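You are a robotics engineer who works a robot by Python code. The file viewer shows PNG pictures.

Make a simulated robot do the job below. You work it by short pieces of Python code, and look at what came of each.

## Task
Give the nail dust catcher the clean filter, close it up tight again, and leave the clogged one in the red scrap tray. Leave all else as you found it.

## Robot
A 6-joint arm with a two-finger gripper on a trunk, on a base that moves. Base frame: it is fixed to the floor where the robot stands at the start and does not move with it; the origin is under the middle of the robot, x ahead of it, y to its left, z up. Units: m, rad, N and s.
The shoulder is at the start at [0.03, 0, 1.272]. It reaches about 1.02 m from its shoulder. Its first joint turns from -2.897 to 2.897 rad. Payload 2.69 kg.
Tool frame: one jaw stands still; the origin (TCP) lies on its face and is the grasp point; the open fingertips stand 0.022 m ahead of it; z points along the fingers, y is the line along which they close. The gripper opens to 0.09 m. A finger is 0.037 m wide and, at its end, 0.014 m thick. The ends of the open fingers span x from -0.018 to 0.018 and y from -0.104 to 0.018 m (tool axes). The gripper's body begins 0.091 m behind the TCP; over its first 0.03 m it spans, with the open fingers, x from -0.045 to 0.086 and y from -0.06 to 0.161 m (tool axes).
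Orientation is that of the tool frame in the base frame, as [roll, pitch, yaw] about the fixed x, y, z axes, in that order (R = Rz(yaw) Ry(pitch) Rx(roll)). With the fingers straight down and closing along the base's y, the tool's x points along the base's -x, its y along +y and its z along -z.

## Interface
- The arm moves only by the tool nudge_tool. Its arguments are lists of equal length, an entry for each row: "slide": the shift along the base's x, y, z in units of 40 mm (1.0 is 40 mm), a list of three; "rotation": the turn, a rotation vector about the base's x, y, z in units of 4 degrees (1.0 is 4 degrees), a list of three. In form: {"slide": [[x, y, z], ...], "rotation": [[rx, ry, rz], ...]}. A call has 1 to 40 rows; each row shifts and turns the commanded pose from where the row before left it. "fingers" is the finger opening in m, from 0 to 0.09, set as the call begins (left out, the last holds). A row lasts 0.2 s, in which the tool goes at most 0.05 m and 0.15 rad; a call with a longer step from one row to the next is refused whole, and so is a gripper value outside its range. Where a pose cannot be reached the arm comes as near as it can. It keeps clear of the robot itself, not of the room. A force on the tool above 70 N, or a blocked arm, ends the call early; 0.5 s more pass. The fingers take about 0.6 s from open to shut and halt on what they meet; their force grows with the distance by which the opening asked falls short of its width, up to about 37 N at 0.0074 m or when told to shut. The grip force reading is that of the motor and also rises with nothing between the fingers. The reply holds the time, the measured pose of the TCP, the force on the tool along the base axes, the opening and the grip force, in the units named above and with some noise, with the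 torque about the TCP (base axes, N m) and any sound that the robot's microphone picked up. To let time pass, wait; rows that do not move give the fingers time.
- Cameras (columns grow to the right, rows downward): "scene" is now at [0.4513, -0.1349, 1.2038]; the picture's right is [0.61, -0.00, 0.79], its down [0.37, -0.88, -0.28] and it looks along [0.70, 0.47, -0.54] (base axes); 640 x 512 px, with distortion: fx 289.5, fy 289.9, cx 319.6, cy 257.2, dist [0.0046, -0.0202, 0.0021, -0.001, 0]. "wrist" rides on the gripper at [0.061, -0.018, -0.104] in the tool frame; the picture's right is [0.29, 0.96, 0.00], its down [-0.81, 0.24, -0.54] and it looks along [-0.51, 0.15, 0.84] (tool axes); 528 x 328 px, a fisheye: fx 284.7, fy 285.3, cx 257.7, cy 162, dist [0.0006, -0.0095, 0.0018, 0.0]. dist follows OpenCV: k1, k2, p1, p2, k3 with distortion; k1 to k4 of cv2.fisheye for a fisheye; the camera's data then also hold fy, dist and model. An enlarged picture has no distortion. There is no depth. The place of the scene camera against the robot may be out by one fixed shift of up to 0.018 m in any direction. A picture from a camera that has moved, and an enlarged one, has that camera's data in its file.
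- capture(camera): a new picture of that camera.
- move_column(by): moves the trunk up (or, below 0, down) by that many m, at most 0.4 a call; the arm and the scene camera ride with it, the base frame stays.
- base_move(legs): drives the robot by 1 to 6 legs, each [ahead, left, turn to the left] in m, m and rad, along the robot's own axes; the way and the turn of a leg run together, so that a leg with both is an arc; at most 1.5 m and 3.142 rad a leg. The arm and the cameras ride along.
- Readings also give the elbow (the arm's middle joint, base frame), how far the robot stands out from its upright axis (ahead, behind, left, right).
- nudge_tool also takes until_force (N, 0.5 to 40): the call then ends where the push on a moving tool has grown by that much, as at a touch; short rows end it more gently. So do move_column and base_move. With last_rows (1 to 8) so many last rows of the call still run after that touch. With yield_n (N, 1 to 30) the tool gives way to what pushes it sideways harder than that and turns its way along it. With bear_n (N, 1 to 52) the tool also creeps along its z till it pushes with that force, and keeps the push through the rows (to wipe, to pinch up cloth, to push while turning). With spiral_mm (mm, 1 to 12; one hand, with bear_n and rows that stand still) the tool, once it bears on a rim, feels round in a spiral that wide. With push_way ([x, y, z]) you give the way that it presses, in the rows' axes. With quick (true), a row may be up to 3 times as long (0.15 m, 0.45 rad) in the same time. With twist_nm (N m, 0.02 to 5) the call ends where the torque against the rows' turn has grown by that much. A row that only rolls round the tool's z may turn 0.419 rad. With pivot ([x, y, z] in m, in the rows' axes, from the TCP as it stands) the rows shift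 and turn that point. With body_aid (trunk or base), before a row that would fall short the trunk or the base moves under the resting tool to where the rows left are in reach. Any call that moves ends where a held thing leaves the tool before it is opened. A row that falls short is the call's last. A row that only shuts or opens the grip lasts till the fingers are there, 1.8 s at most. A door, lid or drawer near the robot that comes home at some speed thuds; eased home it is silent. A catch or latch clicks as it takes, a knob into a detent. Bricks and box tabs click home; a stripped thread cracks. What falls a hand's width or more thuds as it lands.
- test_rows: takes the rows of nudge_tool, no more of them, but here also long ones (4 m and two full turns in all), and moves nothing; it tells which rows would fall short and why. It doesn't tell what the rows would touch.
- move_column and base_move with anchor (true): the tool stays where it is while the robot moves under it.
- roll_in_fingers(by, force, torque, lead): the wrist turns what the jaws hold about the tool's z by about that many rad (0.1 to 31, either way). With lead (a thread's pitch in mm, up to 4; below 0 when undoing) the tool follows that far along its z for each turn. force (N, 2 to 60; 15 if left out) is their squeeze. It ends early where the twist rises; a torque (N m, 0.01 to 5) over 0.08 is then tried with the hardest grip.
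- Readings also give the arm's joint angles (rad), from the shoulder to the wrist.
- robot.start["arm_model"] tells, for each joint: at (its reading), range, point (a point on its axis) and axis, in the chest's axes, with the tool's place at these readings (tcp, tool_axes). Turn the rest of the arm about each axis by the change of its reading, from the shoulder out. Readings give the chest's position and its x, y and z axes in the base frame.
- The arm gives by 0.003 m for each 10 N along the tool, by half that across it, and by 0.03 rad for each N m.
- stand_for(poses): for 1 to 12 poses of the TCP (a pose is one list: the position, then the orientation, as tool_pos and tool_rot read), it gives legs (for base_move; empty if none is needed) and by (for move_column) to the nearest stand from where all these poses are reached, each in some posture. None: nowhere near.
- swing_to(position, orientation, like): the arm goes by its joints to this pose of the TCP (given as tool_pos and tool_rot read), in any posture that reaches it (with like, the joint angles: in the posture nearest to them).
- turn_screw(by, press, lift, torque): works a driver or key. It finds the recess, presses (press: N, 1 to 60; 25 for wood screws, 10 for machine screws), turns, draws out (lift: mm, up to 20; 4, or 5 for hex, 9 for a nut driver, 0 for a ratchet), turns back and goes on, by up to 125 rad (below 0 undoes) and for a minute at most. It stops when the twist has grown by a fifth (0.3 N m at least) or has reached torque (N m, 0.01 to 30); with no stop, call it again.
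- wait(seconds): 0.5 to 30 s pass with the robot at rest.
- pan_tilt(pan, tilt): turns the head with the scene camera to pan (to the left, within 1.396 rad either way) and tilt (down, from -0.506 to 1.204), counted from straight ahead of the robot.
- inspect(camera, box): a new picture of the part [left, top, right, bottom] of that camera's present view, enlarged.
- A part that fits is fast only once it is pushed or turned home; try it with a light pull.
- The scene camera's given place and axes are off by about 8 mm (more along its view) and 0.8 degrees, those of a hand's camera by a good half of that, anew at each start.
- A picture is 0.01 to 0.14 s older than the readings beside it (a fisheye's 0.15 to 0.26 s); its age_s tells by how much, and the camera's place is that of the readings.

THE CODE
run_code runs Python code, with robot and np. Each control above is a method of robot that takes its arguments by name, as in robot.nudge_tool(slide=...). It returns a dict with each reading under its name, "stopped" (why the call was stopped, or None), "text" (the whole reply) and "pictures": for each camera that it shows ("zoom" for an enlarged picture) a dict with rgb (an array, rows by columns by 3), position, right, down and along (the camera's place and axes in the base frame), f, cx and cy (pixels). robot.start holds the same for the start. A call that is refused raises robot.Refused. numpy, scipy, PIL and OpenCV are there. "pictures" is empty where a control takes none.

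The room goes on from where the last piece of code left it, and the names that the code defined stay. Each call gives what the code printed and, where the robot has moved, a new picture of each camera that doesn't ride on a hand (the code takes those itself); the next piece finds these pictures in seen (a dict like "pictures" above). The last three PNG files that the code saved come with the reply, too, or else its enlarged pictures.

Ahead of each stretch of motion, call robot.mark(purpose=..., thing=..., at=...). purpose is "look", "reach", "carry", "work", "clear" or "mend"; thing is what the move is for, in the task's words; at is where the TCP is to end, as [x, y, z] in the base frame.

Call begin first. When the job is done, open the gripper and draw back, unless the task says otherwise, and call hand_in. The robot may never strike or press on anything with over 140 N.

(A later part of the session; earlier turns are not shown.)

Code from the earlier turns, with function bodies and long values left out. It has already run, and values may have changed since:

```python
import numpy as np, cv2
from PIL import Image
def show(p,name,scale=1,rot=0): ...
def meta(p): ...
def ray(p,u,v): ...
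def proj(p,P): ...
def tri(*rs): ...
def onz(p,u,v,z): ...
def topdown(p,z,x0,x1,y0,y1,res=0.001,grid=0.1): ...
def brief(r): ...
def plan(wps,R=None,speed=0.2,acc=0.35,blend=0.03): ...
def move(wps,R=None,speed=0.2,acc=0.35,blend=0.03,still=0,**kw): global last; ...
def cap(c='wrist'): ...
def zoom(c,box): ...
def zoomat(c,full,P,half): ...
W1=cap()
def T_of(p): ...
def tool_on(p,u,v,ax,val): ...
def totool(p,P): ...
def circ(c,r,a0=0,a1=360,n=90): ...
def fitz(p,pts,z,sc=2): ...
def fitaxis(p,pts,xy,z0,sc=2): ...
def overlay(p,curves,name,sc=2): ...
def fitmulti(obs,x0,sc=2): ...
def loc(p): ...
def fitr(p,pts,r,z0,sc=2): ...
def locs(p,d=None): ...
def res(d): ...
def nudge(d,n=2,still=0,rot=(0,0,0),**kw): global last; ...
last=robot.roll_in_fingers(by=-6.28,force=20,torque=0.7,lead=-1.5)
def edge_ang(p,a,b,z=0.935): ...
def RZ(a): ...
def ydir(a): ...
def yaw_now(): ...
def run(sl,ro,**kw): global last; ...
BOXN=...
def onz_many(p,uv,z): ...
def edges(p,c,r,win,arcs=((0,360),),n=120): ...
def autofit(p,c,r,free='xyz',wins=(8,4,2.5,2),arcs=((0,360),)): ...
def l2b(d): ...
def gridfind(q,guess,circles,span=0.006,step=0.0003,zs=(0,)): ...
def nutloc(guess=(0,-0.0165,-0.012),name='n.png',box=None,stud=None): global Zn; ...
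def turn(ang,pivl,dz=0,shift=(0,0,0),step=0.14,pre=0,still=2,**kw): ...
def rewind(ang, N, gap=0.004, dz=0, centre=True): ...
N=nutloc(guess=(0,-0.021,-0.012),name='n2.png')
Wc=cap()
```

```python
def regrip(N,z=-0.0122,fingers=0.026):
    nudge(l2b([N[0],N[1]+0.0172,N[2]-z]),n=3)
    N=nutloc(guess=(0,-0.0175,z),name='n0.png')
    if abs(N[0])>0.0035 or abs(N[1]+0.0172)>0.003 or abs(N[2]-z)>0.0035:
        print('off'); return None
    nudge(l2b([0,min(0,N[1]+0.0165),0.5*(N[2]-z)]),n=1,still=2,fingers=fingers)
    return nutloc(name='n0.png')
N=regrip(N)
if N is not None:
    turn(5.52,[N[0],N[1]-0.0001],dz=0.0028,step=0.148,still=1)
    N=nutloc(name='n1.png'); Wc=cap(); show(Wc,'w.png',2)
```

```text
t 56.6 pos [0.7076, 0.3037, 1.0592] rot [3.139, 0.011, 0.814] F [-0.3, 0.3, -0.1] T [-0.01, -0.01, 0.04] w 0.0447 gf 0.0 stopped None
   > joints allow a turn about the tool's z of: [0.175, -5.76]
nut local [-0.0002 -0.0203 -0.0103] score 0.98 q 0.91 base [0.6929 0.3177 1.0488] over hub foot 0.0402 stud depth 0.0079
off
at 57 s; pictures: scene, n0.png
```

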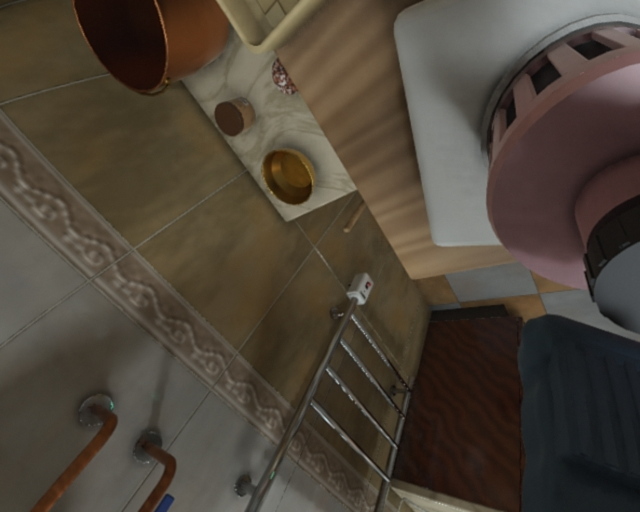

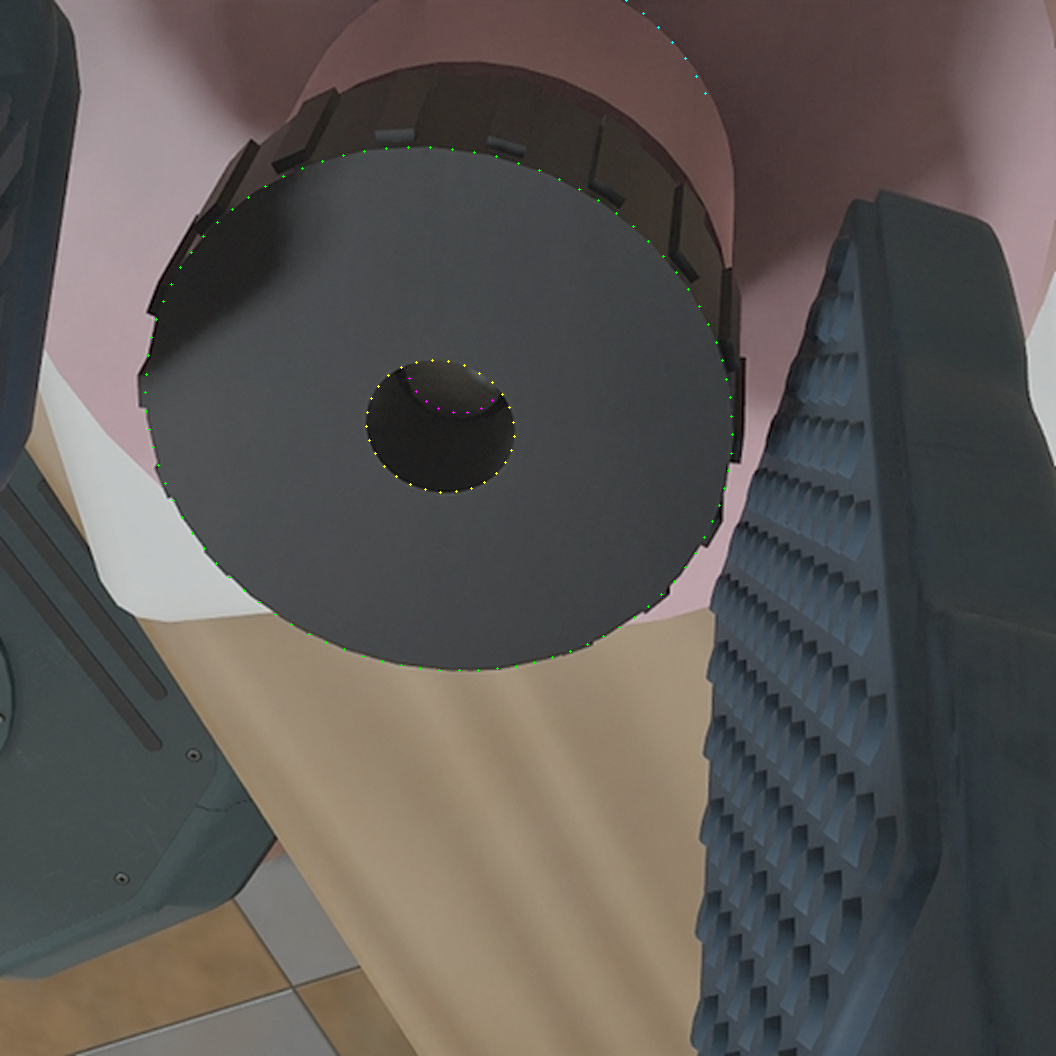

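```python
N=nutloc(guess=(0,-0.019,-0.012),name='n0.png')
z=-0.0122
nudge(l2b([0,min(0,N[1]+0.0163),0.7*(N[2]-z)]),n=1,still=2,fingers=0.026)
N=nutloc(name='n0.png')
if np.linalg.norm(last['mean force'])<9:
    turn(5.52,[N[0],N[1]-0.0001],dz=0.0028,step=0.148,still=1)
    N=nutloc(name='n1.png'); Wc=cap(); show(Wc,'w.png',2)
```

```text
nut local [-0.0002 -0.0203 -0.0103] score 0.97 q 0.91 base [0.6929 0.3176 1.0488] over hub foot 0.0402 stud depth 0.0076
t 57.7 pos [0.7059, 0.3047, 1.0591] rot [3.137, 0.011, 0.812] F [3.0, -6.0, -0.3] T [-0.17, -0.1, 0.03] w 0.0308 gf 20.5 stopped None
   > mean force: [2.25, -4.78, -0.19]
   > joints allow a turn about the tool's z of: [0.175, -5.76]
nut local [-0.0004 -0.0155 -0.0112] score 0.97 q 0.93 base [0.6949 0.3155 1.0478] over hub foot 0.0398 stud depth 0.0079
t 65.8 pos [0.6928, 0.3007, 1.0599] rot [3.135, 0.014, 0.044] F [-0.8, -4.0, -6.6] T [-0.15, -0.03, 0.01] w 0.0304 gf 19.8 stopped None
   > joints allow a turn about the tool's z of: [5.76, -0.175]
nut local [-0.0003 -0.0154 -0.0116] score 0.98 q 0.93 base [0.6923 0.316  1.0482] over hub foot 0.0408 stud depth 0.0085
at 66 s; pictures: scene, n0.png, n1.png, w.png
```

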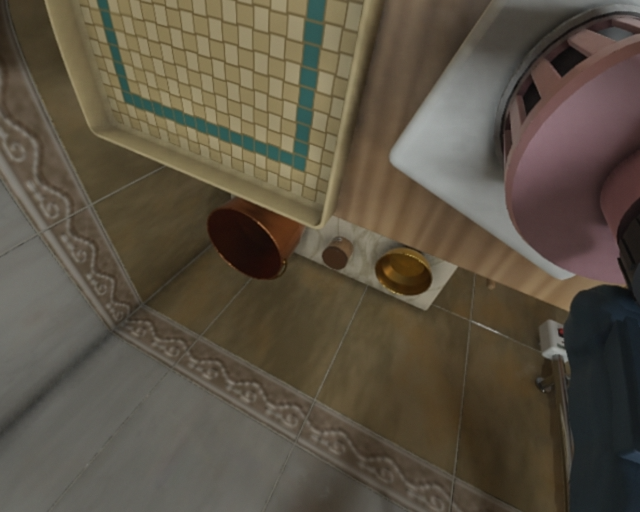

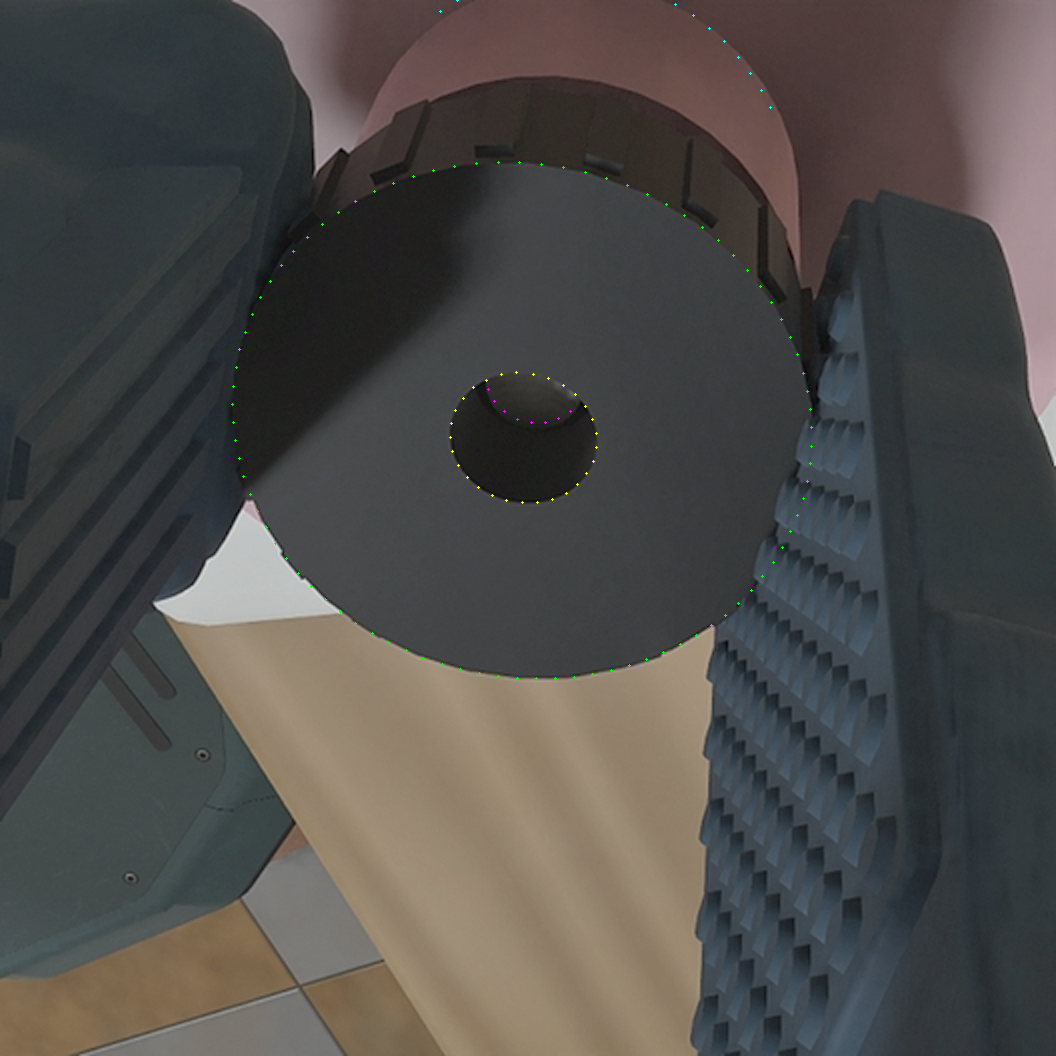

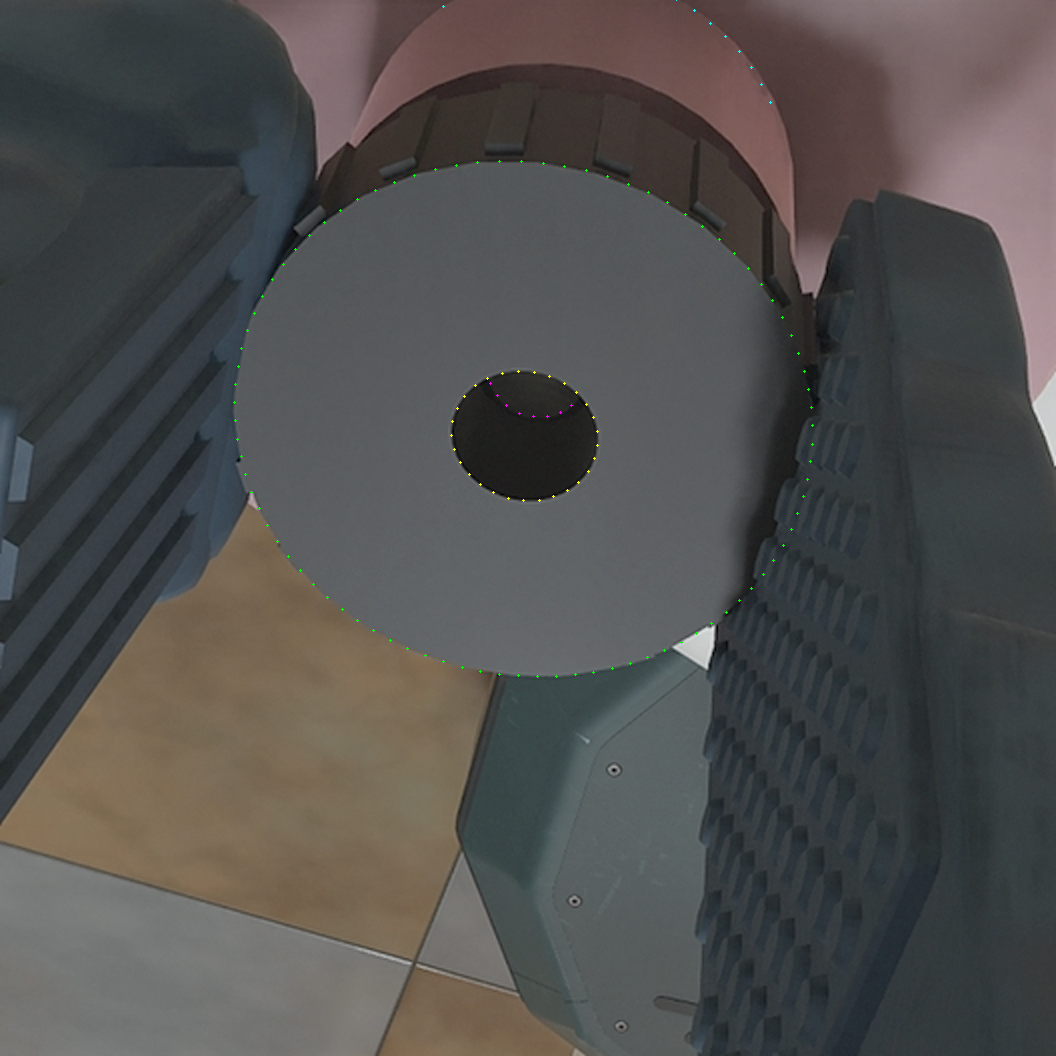

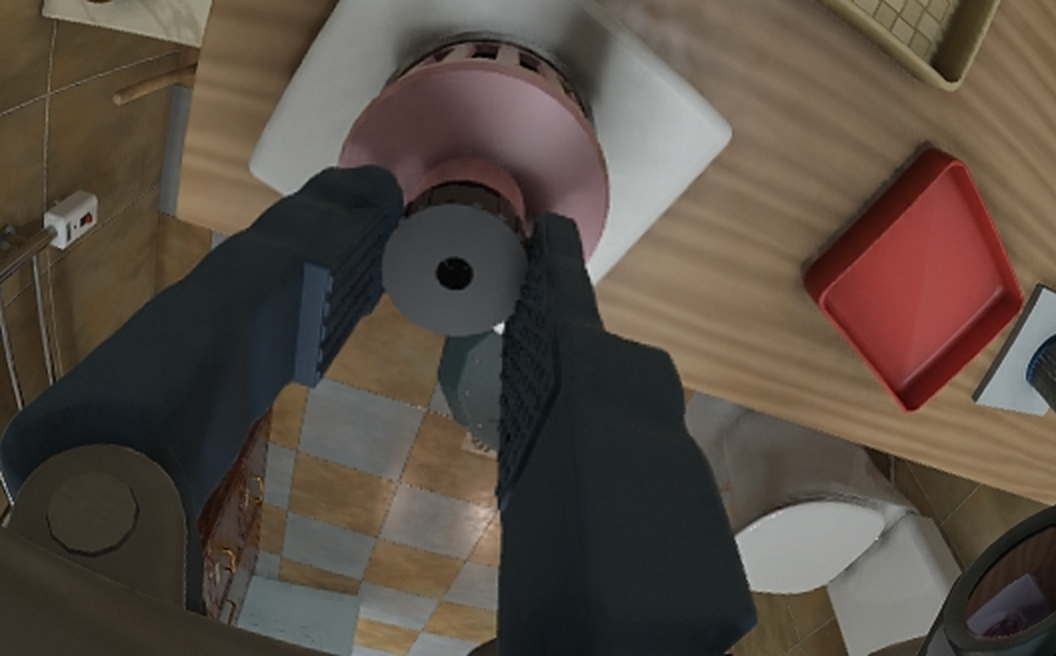

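```python
BOXG=[160,72,300,212]
def Fm(): return np.array(last.get('mean force',last['wrist_force']),float)
def rewind(ang,N,gap=0.0025):
    dl=np.array([N[0],N[1]+0.0173+gap,0])
    nudge(l2b(dl)+Fm()*0.0003,n=2,still=0,fingers=0.043)
    return turn(ang,[0,N[1]-dl[1]],step=0.148,still=0)
def regrip(N,z=-0.012,fingers=0.027):
    d=np.array([N[0],N[1]+0.0165,N[2]-z])
    if np.abs(d).max()>0.009: print('off'); return None
    if np.abs(d).max()>0.002:
        nudge(l2b(d),n=2)
        N=nutloc(guess=(0,-0.0175,z),name='n0.png'); d=np.array([0,N[1]+0.0165,0.5*(N[2]-z)])
        if np.abs(d).max()>0.0045 or abs(N[0])>0.004: print('off'); return None
    d[1]=min(0,d[1]-0.001)
    nudge(l2b(d),n=1,still=2,fingers=fingers)
    return nutloc(name='n0.png')
def undo_stroke():
    global N
    rewind(-5.52,N)
    N=nutloc(guess=(0,-0.02,-0.012),name='n2.png')
    M=regrip(N)
    if M is None: return 'off'
    N=M; F=Fm()
    if np.linalg.norm(F)>10: return 'force'
    turn(5.52,[N[0],N[1]-0.0001],dz=0.0024,shift=F*0.00025,step=0.1495,still=2)
    N=nutloc(name='n1.png')
    return 'free?' if Fm()[2]>-1.5 else 'on'
for i in range(2):
    st=undo_stroke(); print('=====',st)
    if st!='on': break
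Wc=cap(); show(Wc,'w.png',2)
```

```text
t 66.8 pos [0.6953, 0.2975, 1.0626] rot [-3.14, 0.006, 0.05] F [-0.1, -0.6, 0.0] T [0.0, -0.01, 0.0] w 0.0425 gf 0.0 stopped None
   > joints allow a turn about the tool's z of: [5.76, -0.175]
t 75.0 pos [0.7077, 0.3048, 1.0633] rot [-3.141, 0.007, 0.815] F [-0.7, -0.3, -0.6] T [0.01, -0.02, 0.01] w 0.0425 gf 0.1 stopped None
   > joints allow a turn about the tool's z of: [0.175, -5.76]
nut local [ 0.0016 -0.019  -0.0147] score 1.00 q 0.88 base [0.6926 0.3166 1.0486] over hub foot 0.0395 stud depth 0.0087
t 75.6 pos [0.7041, 0.3046, 1.0611] rot [-3.141, 0.008, 0.815] F [0.4, 0.0, 0.3] T [-0.01, 0.01, -0.01] w 0.0425 gf 0.0 stopped None
   > joints allow a turn about the tool's z of: [0.175, -5.76]
nut local [-0.0005 -0.017  -0.0125] score 0.99 q 0.90 base [0.692  0.3166 1.0486] over hub foot 0.0402 stud depth 0.0087
t 76.5 pos [0.7019, 0.3046, 1.0599] rot [3.139, 0.01, 0.817] F [2.6, -2.1, 1.4] T [-0.01, 0.04, 0.0] w 0.0308 gf 18.2 stopped None
   > mean force: [2.23, -1.75, 1.82]
   > joints allow a turn about the tool's z of: [0.175, -5.76]
nut local [-0.0015 -0.0155 -0.0114] score 0.97 q 0.90 base [0.6915 0.3162 1.0484] over hub foot 0.0398 stud depth 0.0085
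t 84.6 pos [0.691, 0.3013, 1.0613] rot [3.137, 0.01, 0.055] F [-1.0, -3.0, -9.3] T [-0.13, 0.09, -0.04] w 0.0305 gf 17.9 stopped None
   > mean force: [-0.26, -3.06, -8.6]
   > joints allow a turn about the tool's z of: [5.76, -0.175]
nut local [-0.0014 -0.0155 -0.0115] score 0.99 q 0.96 base [0.6914 0.3167 1.0497] over hub foot 0.0420 stud depth 0.0097
===== on
t 85.6 pos [0.6941, 0.296, 1.0618] rot [-3.138, 0.01, 0.057] F [-0.1, 0.2, 0.7] T [-0.04, -0.01, -0.02] w 0.0427 gf 0.0 stopped None
   > joints allow a turn about the tool's z of: [5.76, -0.175]
t 93.9 pos [0.7084, 0.3047, 1.0591] rot [3.141, 0.01, 0.814] F [-0.9, 0.5, -0.3] T [0.02, 0.02, 0.01] w 0.0427 gf 0.0 stopped None
   > joints allow a turn about the tool's z of: [0.175, -5.76]
nut local [ 0.0003 -0.0199 -0.0102] score 0.99 q 0.92 base [0.6936 0.3181 1.0489] over hub foot 0.0412 stud depth 0.0137
t 94.6 pos [0.7043, 0.3042, 1.0615] rot [3.141, 0.01, 0.815] F [-0.1, 0.2, 0.4] T [0.0, -0.01, -0.03] w 0.0427 gf 0.0 stopped None
   > joints allow a turn about the tool's z of: [0.175, -5.76]
nut local [ 0.0003 -0.0165 -0.0117] score 0.98 q 0.93 base [0.692  0.3152 1.0498] over hub foot 0.0418 stud depth 0.0138
t 95.4 pos [0.7038, 0.3044, 1.0616] rot [3.137, 0.005, 0.815] F [1.8, -2.6, 0.9] T [0.07, -0.03, 0.02] w 0.0311 gf 18.6 stopped None
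   > mean force: [0.96, -1.26, -0.35]
   > joints allow a turn about the tool's z of: [0.175, -5.76]
nut local [-0.0001 -0.0156 -0.0119] score 0.98 q 0.90 base [0.6926 0.3151 1.0496] over hub foot 0.0407 stud depth 0.0139
t 103.6 pos [0.6919, 0.3025, 1.0642] rot [3.137, 0.011, 0.061] F [0.5, 4.1, -4.3] T [-0.01, -0.02, 0.0] w 0.0311 gf 17.9 stopped None
   > mean force: [-0.11, 3.86, -4.73]
   > joints allow a turn about the tool's z of: [5.76, -0.175]
nut local [ 0.0002 -0.0155 -0.0126] score 0.98 q 0.92 base [0.6907 0.3179 1.0515] over hub foot 0.0435 stud depth 0.0140
===== on
at 104 s; pictures: scene, n0.png, n1.png, w.png
```

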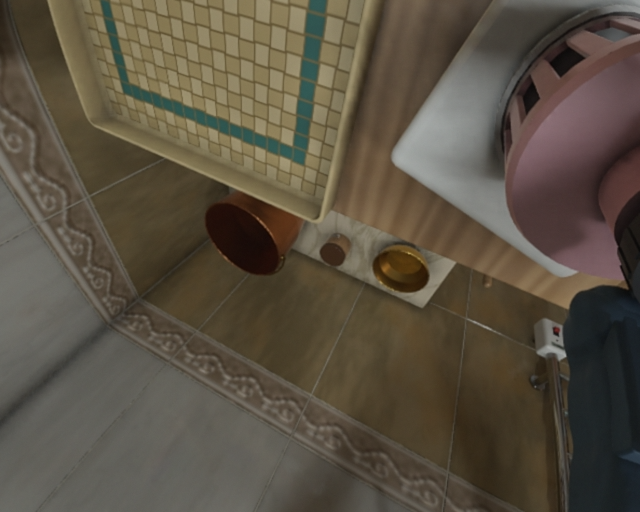

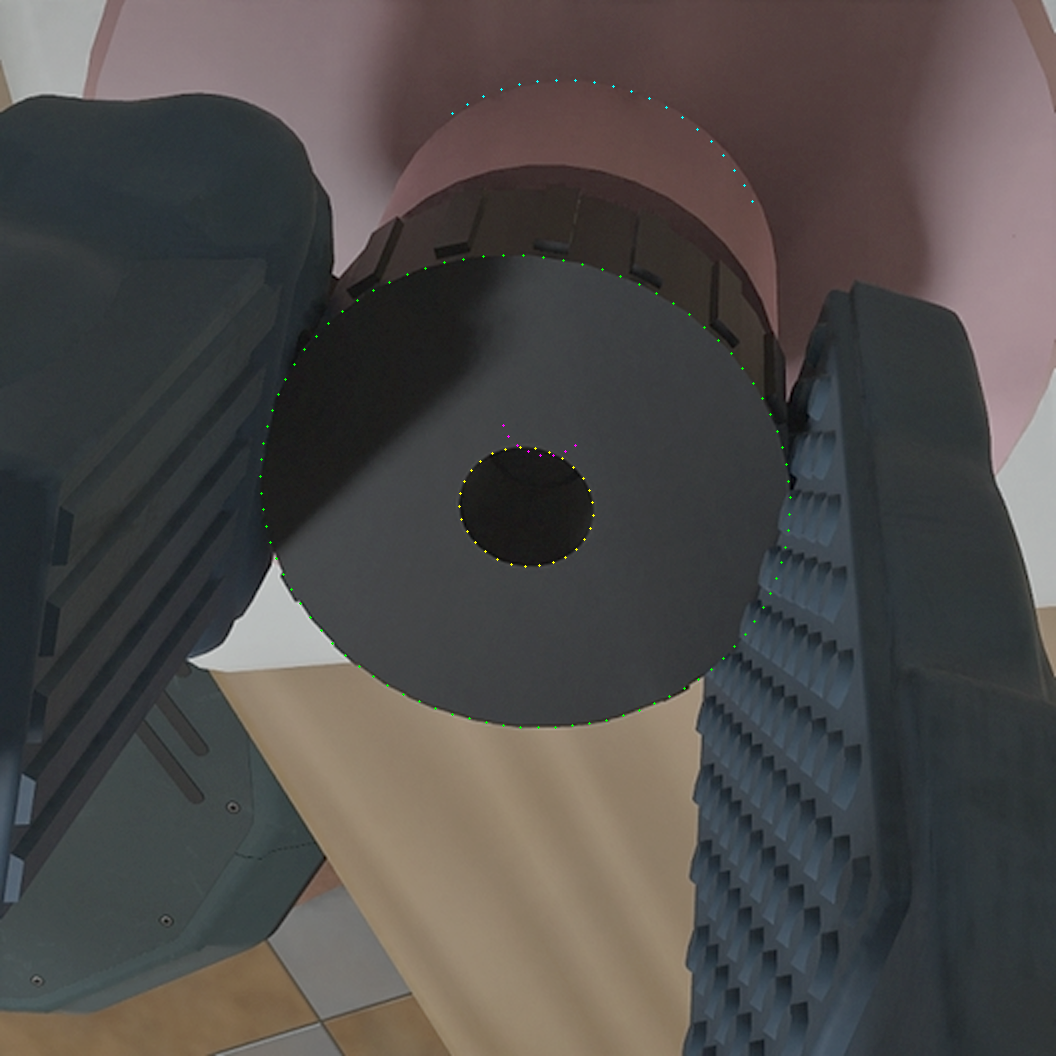

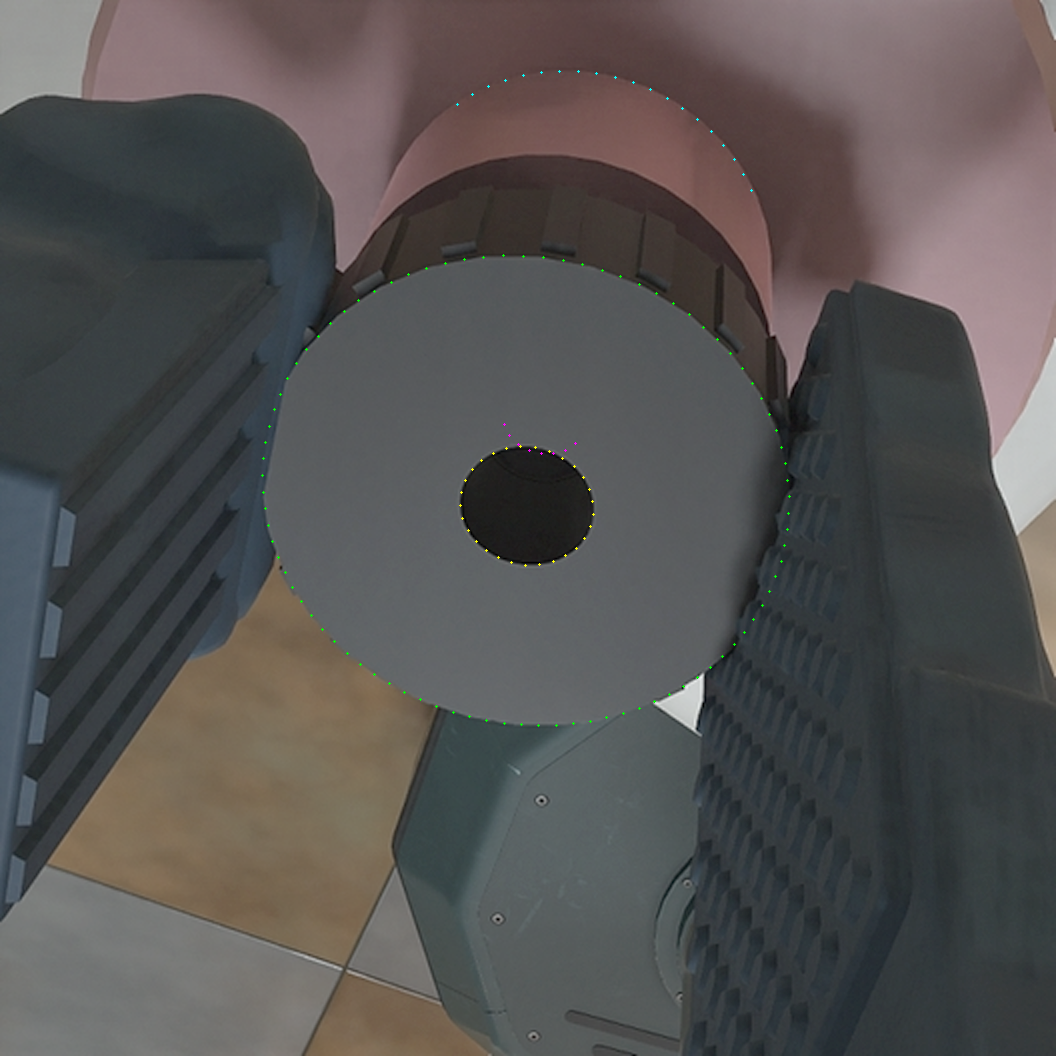

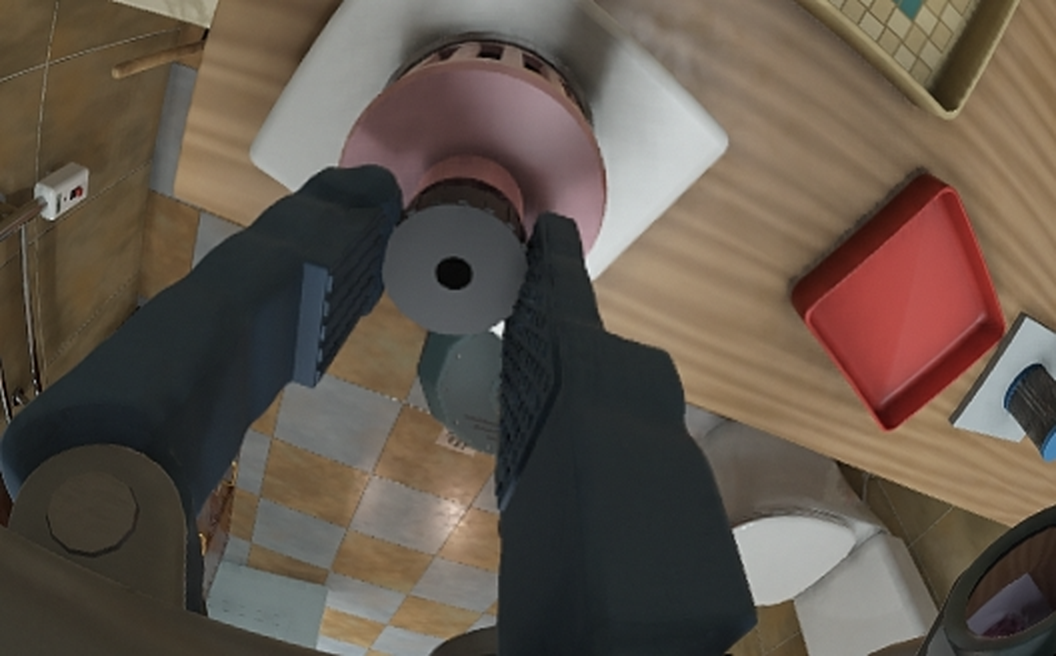

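```python
for i in range(2):
    st=undo_stroke(); print('=====',st)
    if st!='on' or Fm()[2]>-3: break
Wc=cap(); show(Wc,'w.png',2)
```

```text
t 104.5 pos [0.6918, 0.2966, 1.0665] rot [-3.138, 0.003, 0.055] F [1.2, -0.4, -0.5] T [0.01, 0.0, -0.03] w 0.043 gf 0.0 stopped None
   > joints allow a turn about the tool's z of: [5.76, -0.175]
t 112.7 pos [0.7074, 0.3027, 1.0646] rot [-3.14, 0.008, 0.817] F [-0.9, 0.2, 0.2] T [0.0, 0.01, 0.01] w 0.043 gf 0.1 stopped None
   > joints allow a turn about the tool's z of: [0.175, -5.76]
nut local [-0.0003 -0.0202 -0.0136] score 1.00 q 0.93 base [0.6928 0.3167 1.0511] over hub foot 0.0415 stud depth 0.0140
t 113.4 pos [0.7037, 0.3068, 1.0627] rot [-3.14, 0.008, 0.819] F [0.2, -0.2, -0.3] T [0.03, -0.01, 0.02] w 0.043 gf 0.0 stopped None
   > joints allow a turn about the tool's z of: [0.175, -5.76]
nut local [ 0.0001 -0.0186 -0.0132] score 1.00 q 0.90 base [0.69   0.3193 1.0496] over hub foot 0.0421 stud depth 0.0140
t 114.3 pos [0.7032, 0.3071, 1.0638] rot [3.14, 0.008, 0.819] F [3.7, -3.9, 0.6] T [0.03, -0.02, 0.02] w 0.0304 gf 18.6 stopped None
   > mean force: [3.38, -2.59, 0.36]
   > joints allow a turn about the tool's z of: [0.175, -5.76]
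nut local [-0.0001 -0.0155 -0.0121] score 0.98 q 0.92 base [0.6919 0.3177 1.0517] over hub foot 0.0407 stud depth 0.0140
t 122.4 pos [0.6904, 0.3032, 1.067] rot [3.141, 0.006, 0.062] F [1.5, -2.2, 0.8] T [-0.05, -0.06, 0.0] w 0.0304 gf 17.9 stopped None
   > mean force: [1.67, -2.73, 0.6]
   > joints allow a turn about the tool's z of: [5.76, -0.175]
nut local [-0.0001 -0.0155 -0.0121] score 0.98 q 0.89 base [0.6894 0.3186 1.0549] over hub foot 0.0458 stud depth 0.0130
===== free?
at 122 s; pictures: scene, n0.png, n1.png, w.png
```

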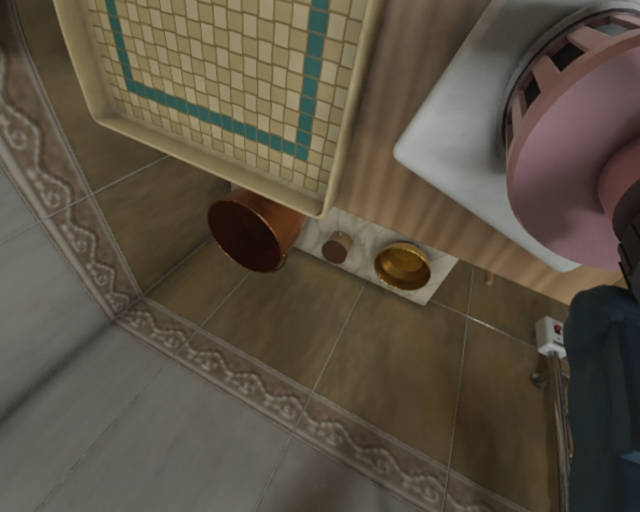

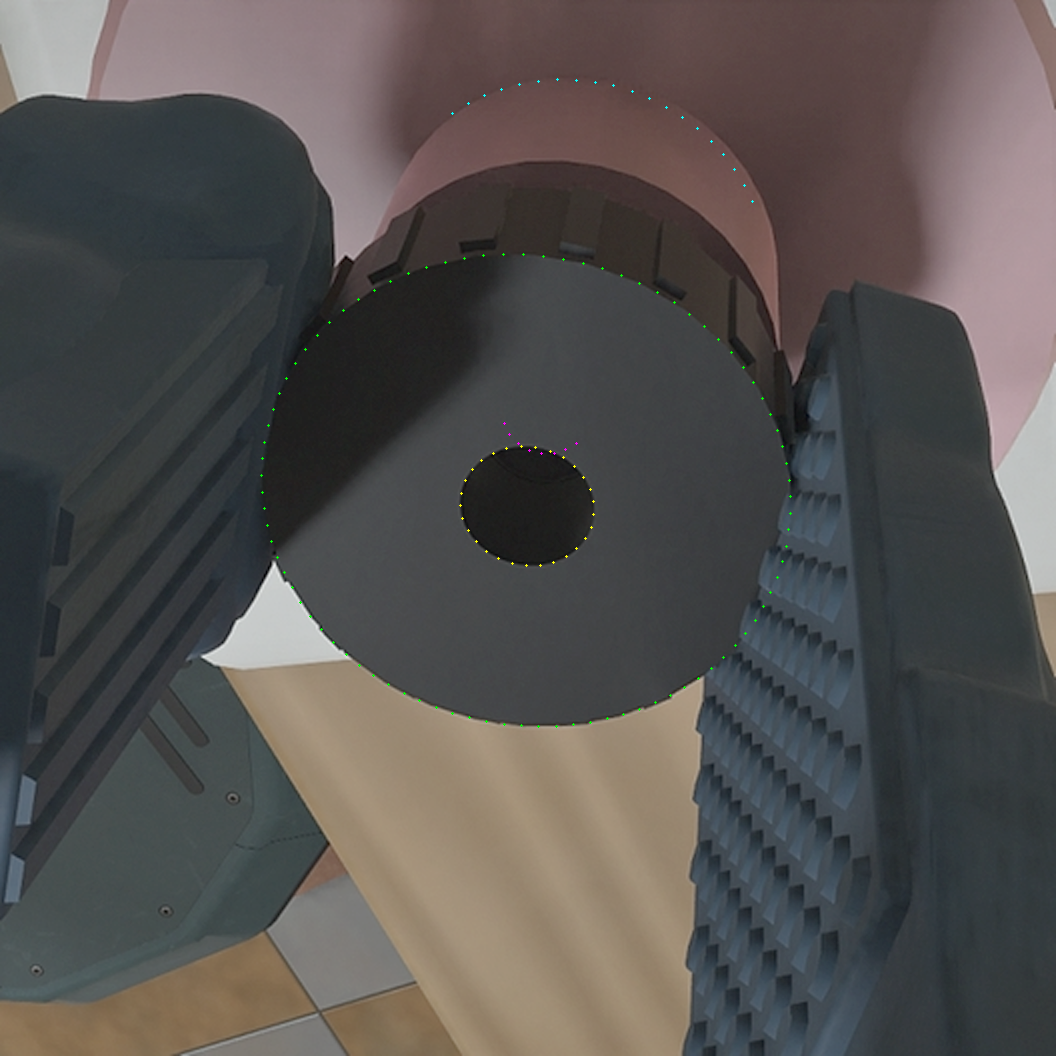

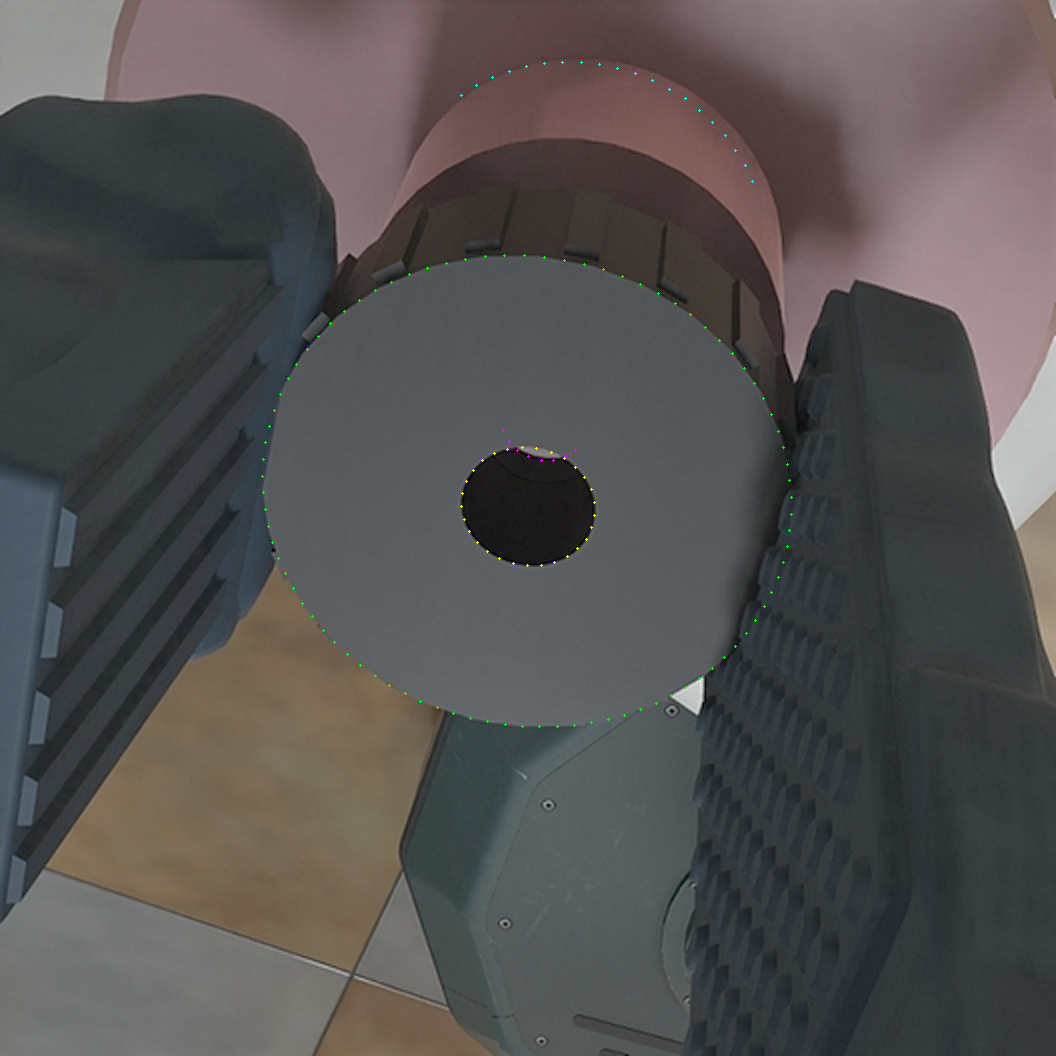

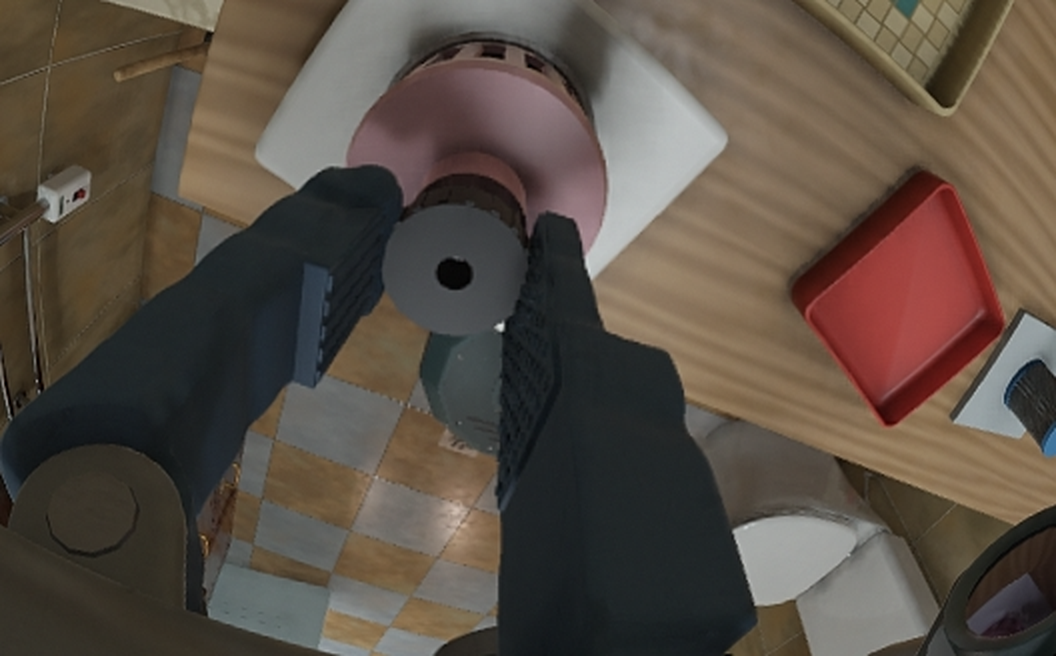

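```python
aN=2.76; NS=np.array([0.596,0.075,0]); tN=NS+0.0155*ydir(aN)
robot.mark(purpose='carry',thing='nut of the nail dust catcher',at=(tN+[0,0,0.905]).tolist())
nudge([0,0,0.014],n=3,until_force=6)
if last['stopped'] is None and Fm()[2]>-2:
    p=np.array(last['tool_pos'])
    wps=[p+[0,-0.005,0.018],tN+[0.01,0.03,1.07],tN+[0,0,0.925]]
    sl,ro=plan(wps,RZ(aN),blend=0.07); tr=robot.test_rows(slide=sl.tolist(),rotation=ro.tolist())['text']; print(tr)
    if tr.startswith('every'):
        run(sl,ro)
        N=nutloc(name='n1.png'); Wc=cap(); show(Wc,'w.png',2)
        Image.fromarray(np.hstack([topdown(Wc,0.878,0.5,0.85,-0.1,0.3),topdown(W1,0.878,0.5,0.85,-0.1,0.3)])).save('t1.png')
```

```text
t 123.5 pos [0.6899, 0.3026, 1.0809] rot [-3.141, 0.008, 0.058] F [0.2, 0.5, 1.5] T [-0.03, 0.02, 0.0] w 0.0304 gf 18.1 stopped None
   > joints allow a turn about the tool's z of: [5.76, -0.175]
every row is in reach
t 127.3 pos [0.5898, 0.0621, 0.9252] rot [3.138, 0.004, -0.378] F [0.5, -0.6, -0.7] T [-0.01, -0.01, -0.01] w 0.0304 gf 18.4 stopped None
   > joints allow a turn about the tool's z of: [5.585, -0.349]
nut local [-0.0001 -0.0155 -0.0122] score 0.98 q 0.93 base [0.5955 0.0764 0.913 ] over hub foot 0.0459 stud depth 0.0130
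at 127 s; pictures: scene, n1.png, w.png, t1.png
```

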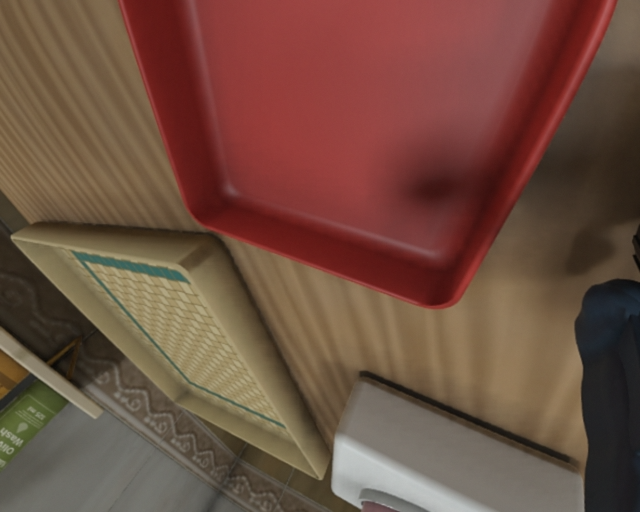

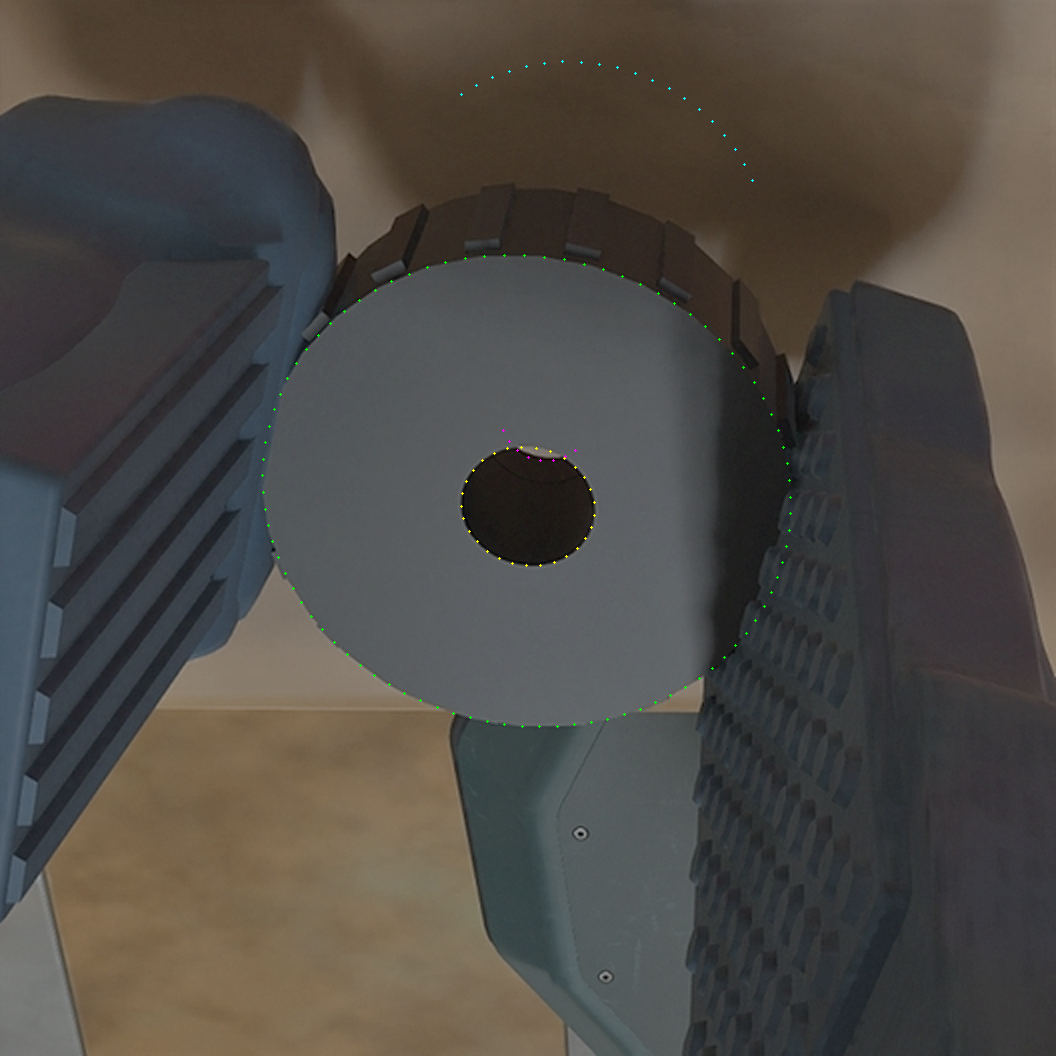

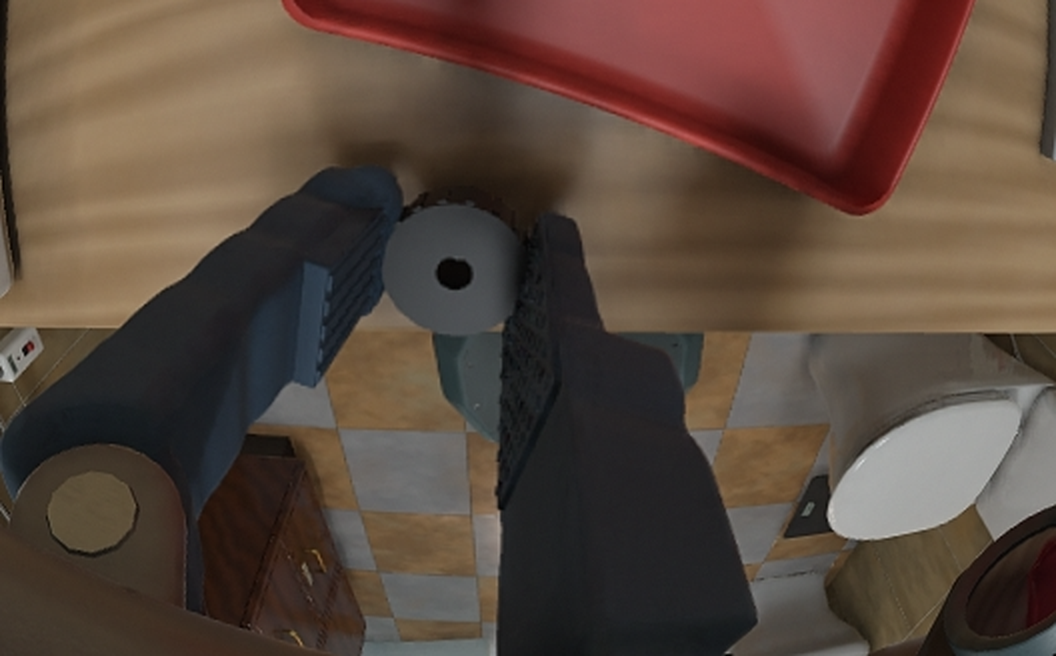

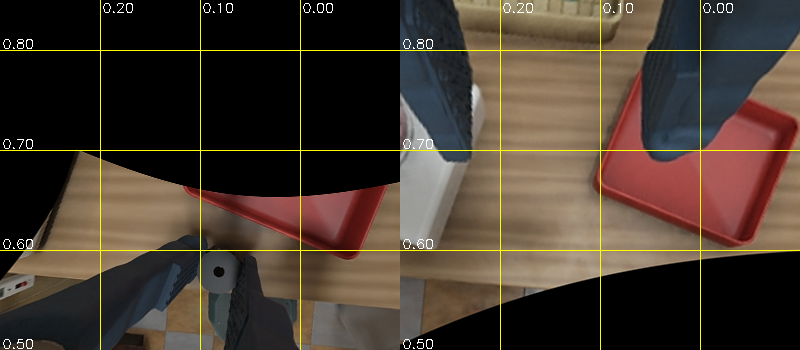

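```python
sl=np.array([[0.003,0,-0.005],[0.003,0,-0.005],[0.001,0,-0.004]]+[[0,0,-0.002]]*10)
run(sl/0.04,np.zeros_like(sl),until_force=2.5)
N=nutloc(name='n1.png')
```

```text
t 129.7 pos [0.5985, 0.0607, 0.9023] rot [3.138, 0.004, -0.378] F [0.6, -0.1, 0.7] T [0.03, 0.02, -0.01] w 0.0304 gf 18.0 stopped stopped in row 9: the force on the tool changed by as much as was asked; the commanded pose now lies on the row's line, as far along as the tool got
   > joints allow a turn about the tool's z of: [5.585, -0.349]
   > stopped in row 9: the force on the tool changed by as much as was asked; the commanded pose now lies on the row's line, as far along as the tool got
nut local [-0.0001 -0.0155 -0.0121] score 0.97 q 0.90 base [0.6042 0.075  0.8901] over hub foot 0.0352 stud depth 0.0140
at 130 s; pictures: scene, n1.png
```

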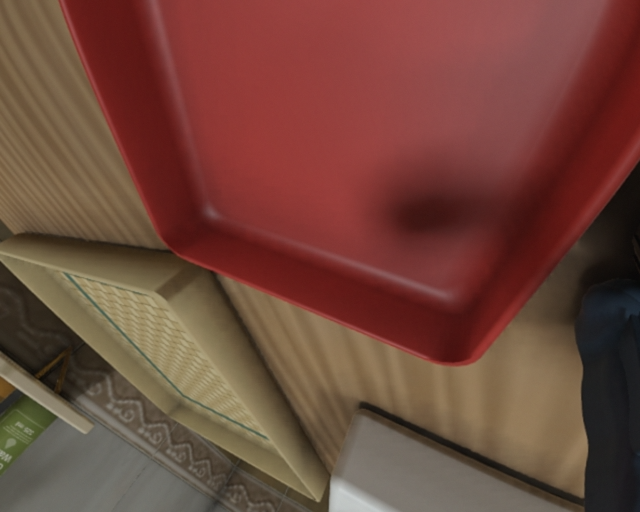

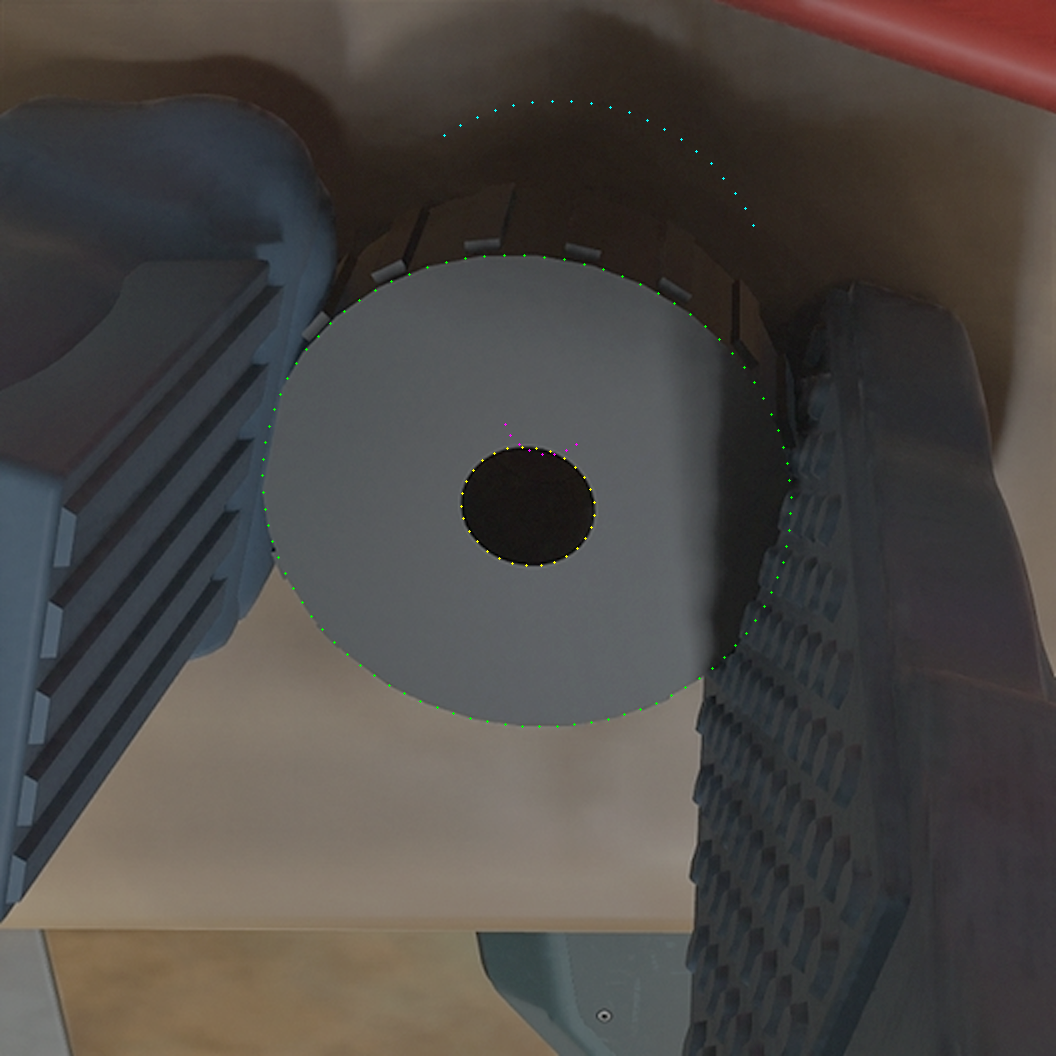

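```python
PNUT=np.array(last['tool_pos']); a=aN
robot.mark(purpose='clear',thing='nut of the nail dust catcher',at=(PNUT+[0,0,0.03]).tolist())
sl=np.array([[0,0,0],0.003*ydir(a)+[0,0,0.001],[0,0,0.008],[0,0,0.014]])
run(sl/0.04,np.zeros_like(sl),fingers=0.046)
Nt=nutloc(guess=(0,-0.02,-0.035),name='n1.png',box=BOXN)
C=np.array([0.691,0.317,0]); tH=C+0.021*ydir(a)
robot.mark(purpose='reach',thing='cage cover of the nail dust catcher',at=(C+0.016*ydir(a)+[0,0,1.04]).tolist())
p=np.array(last['tool_pos'])
move([p+[0.015,0.04,0.17],tH+[0,0,1.097],tH+[0,0,1.078]],R=RZ(a),blend=0.07)
W11=cap(); show(W11,'w.png',2); W11n=zoom('wrist',[160,35,295,170]); overlay(W11n,[],'n2.png')
```

```text
t 131.3 pos [0.5982, 0.0599, 0.9249] rot [3.138, -0.006, -0.377] F [-0.3, -0.2, 0.3] T [0.0, 0.0, 0.01] w 0.0456 gf 0.1 stopped None
   > joints allow a turn about the tool's z of: [5.585, -0.349]
nut local [-0.0002 -0.0174 -0.033 ] score 0.99 q 0.87 base [0.605  0.0758 0.8918] over hub foot 0.0421 stud depth 0.0124
t 135.0 pos [0.6829, 0.2954, 1.0792] rot [-3.138, 0.002, -0.386] F [-0.7, -0.3, 0.3] T [0.02, 0.0, 0.0] w 0.0456 gf 0.1 stopped None
   > joints allow a turn about the tool's z of: [5.236, -0.524]
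at 135 s; pictures: scene, n1.png, w.png, n2.png
```

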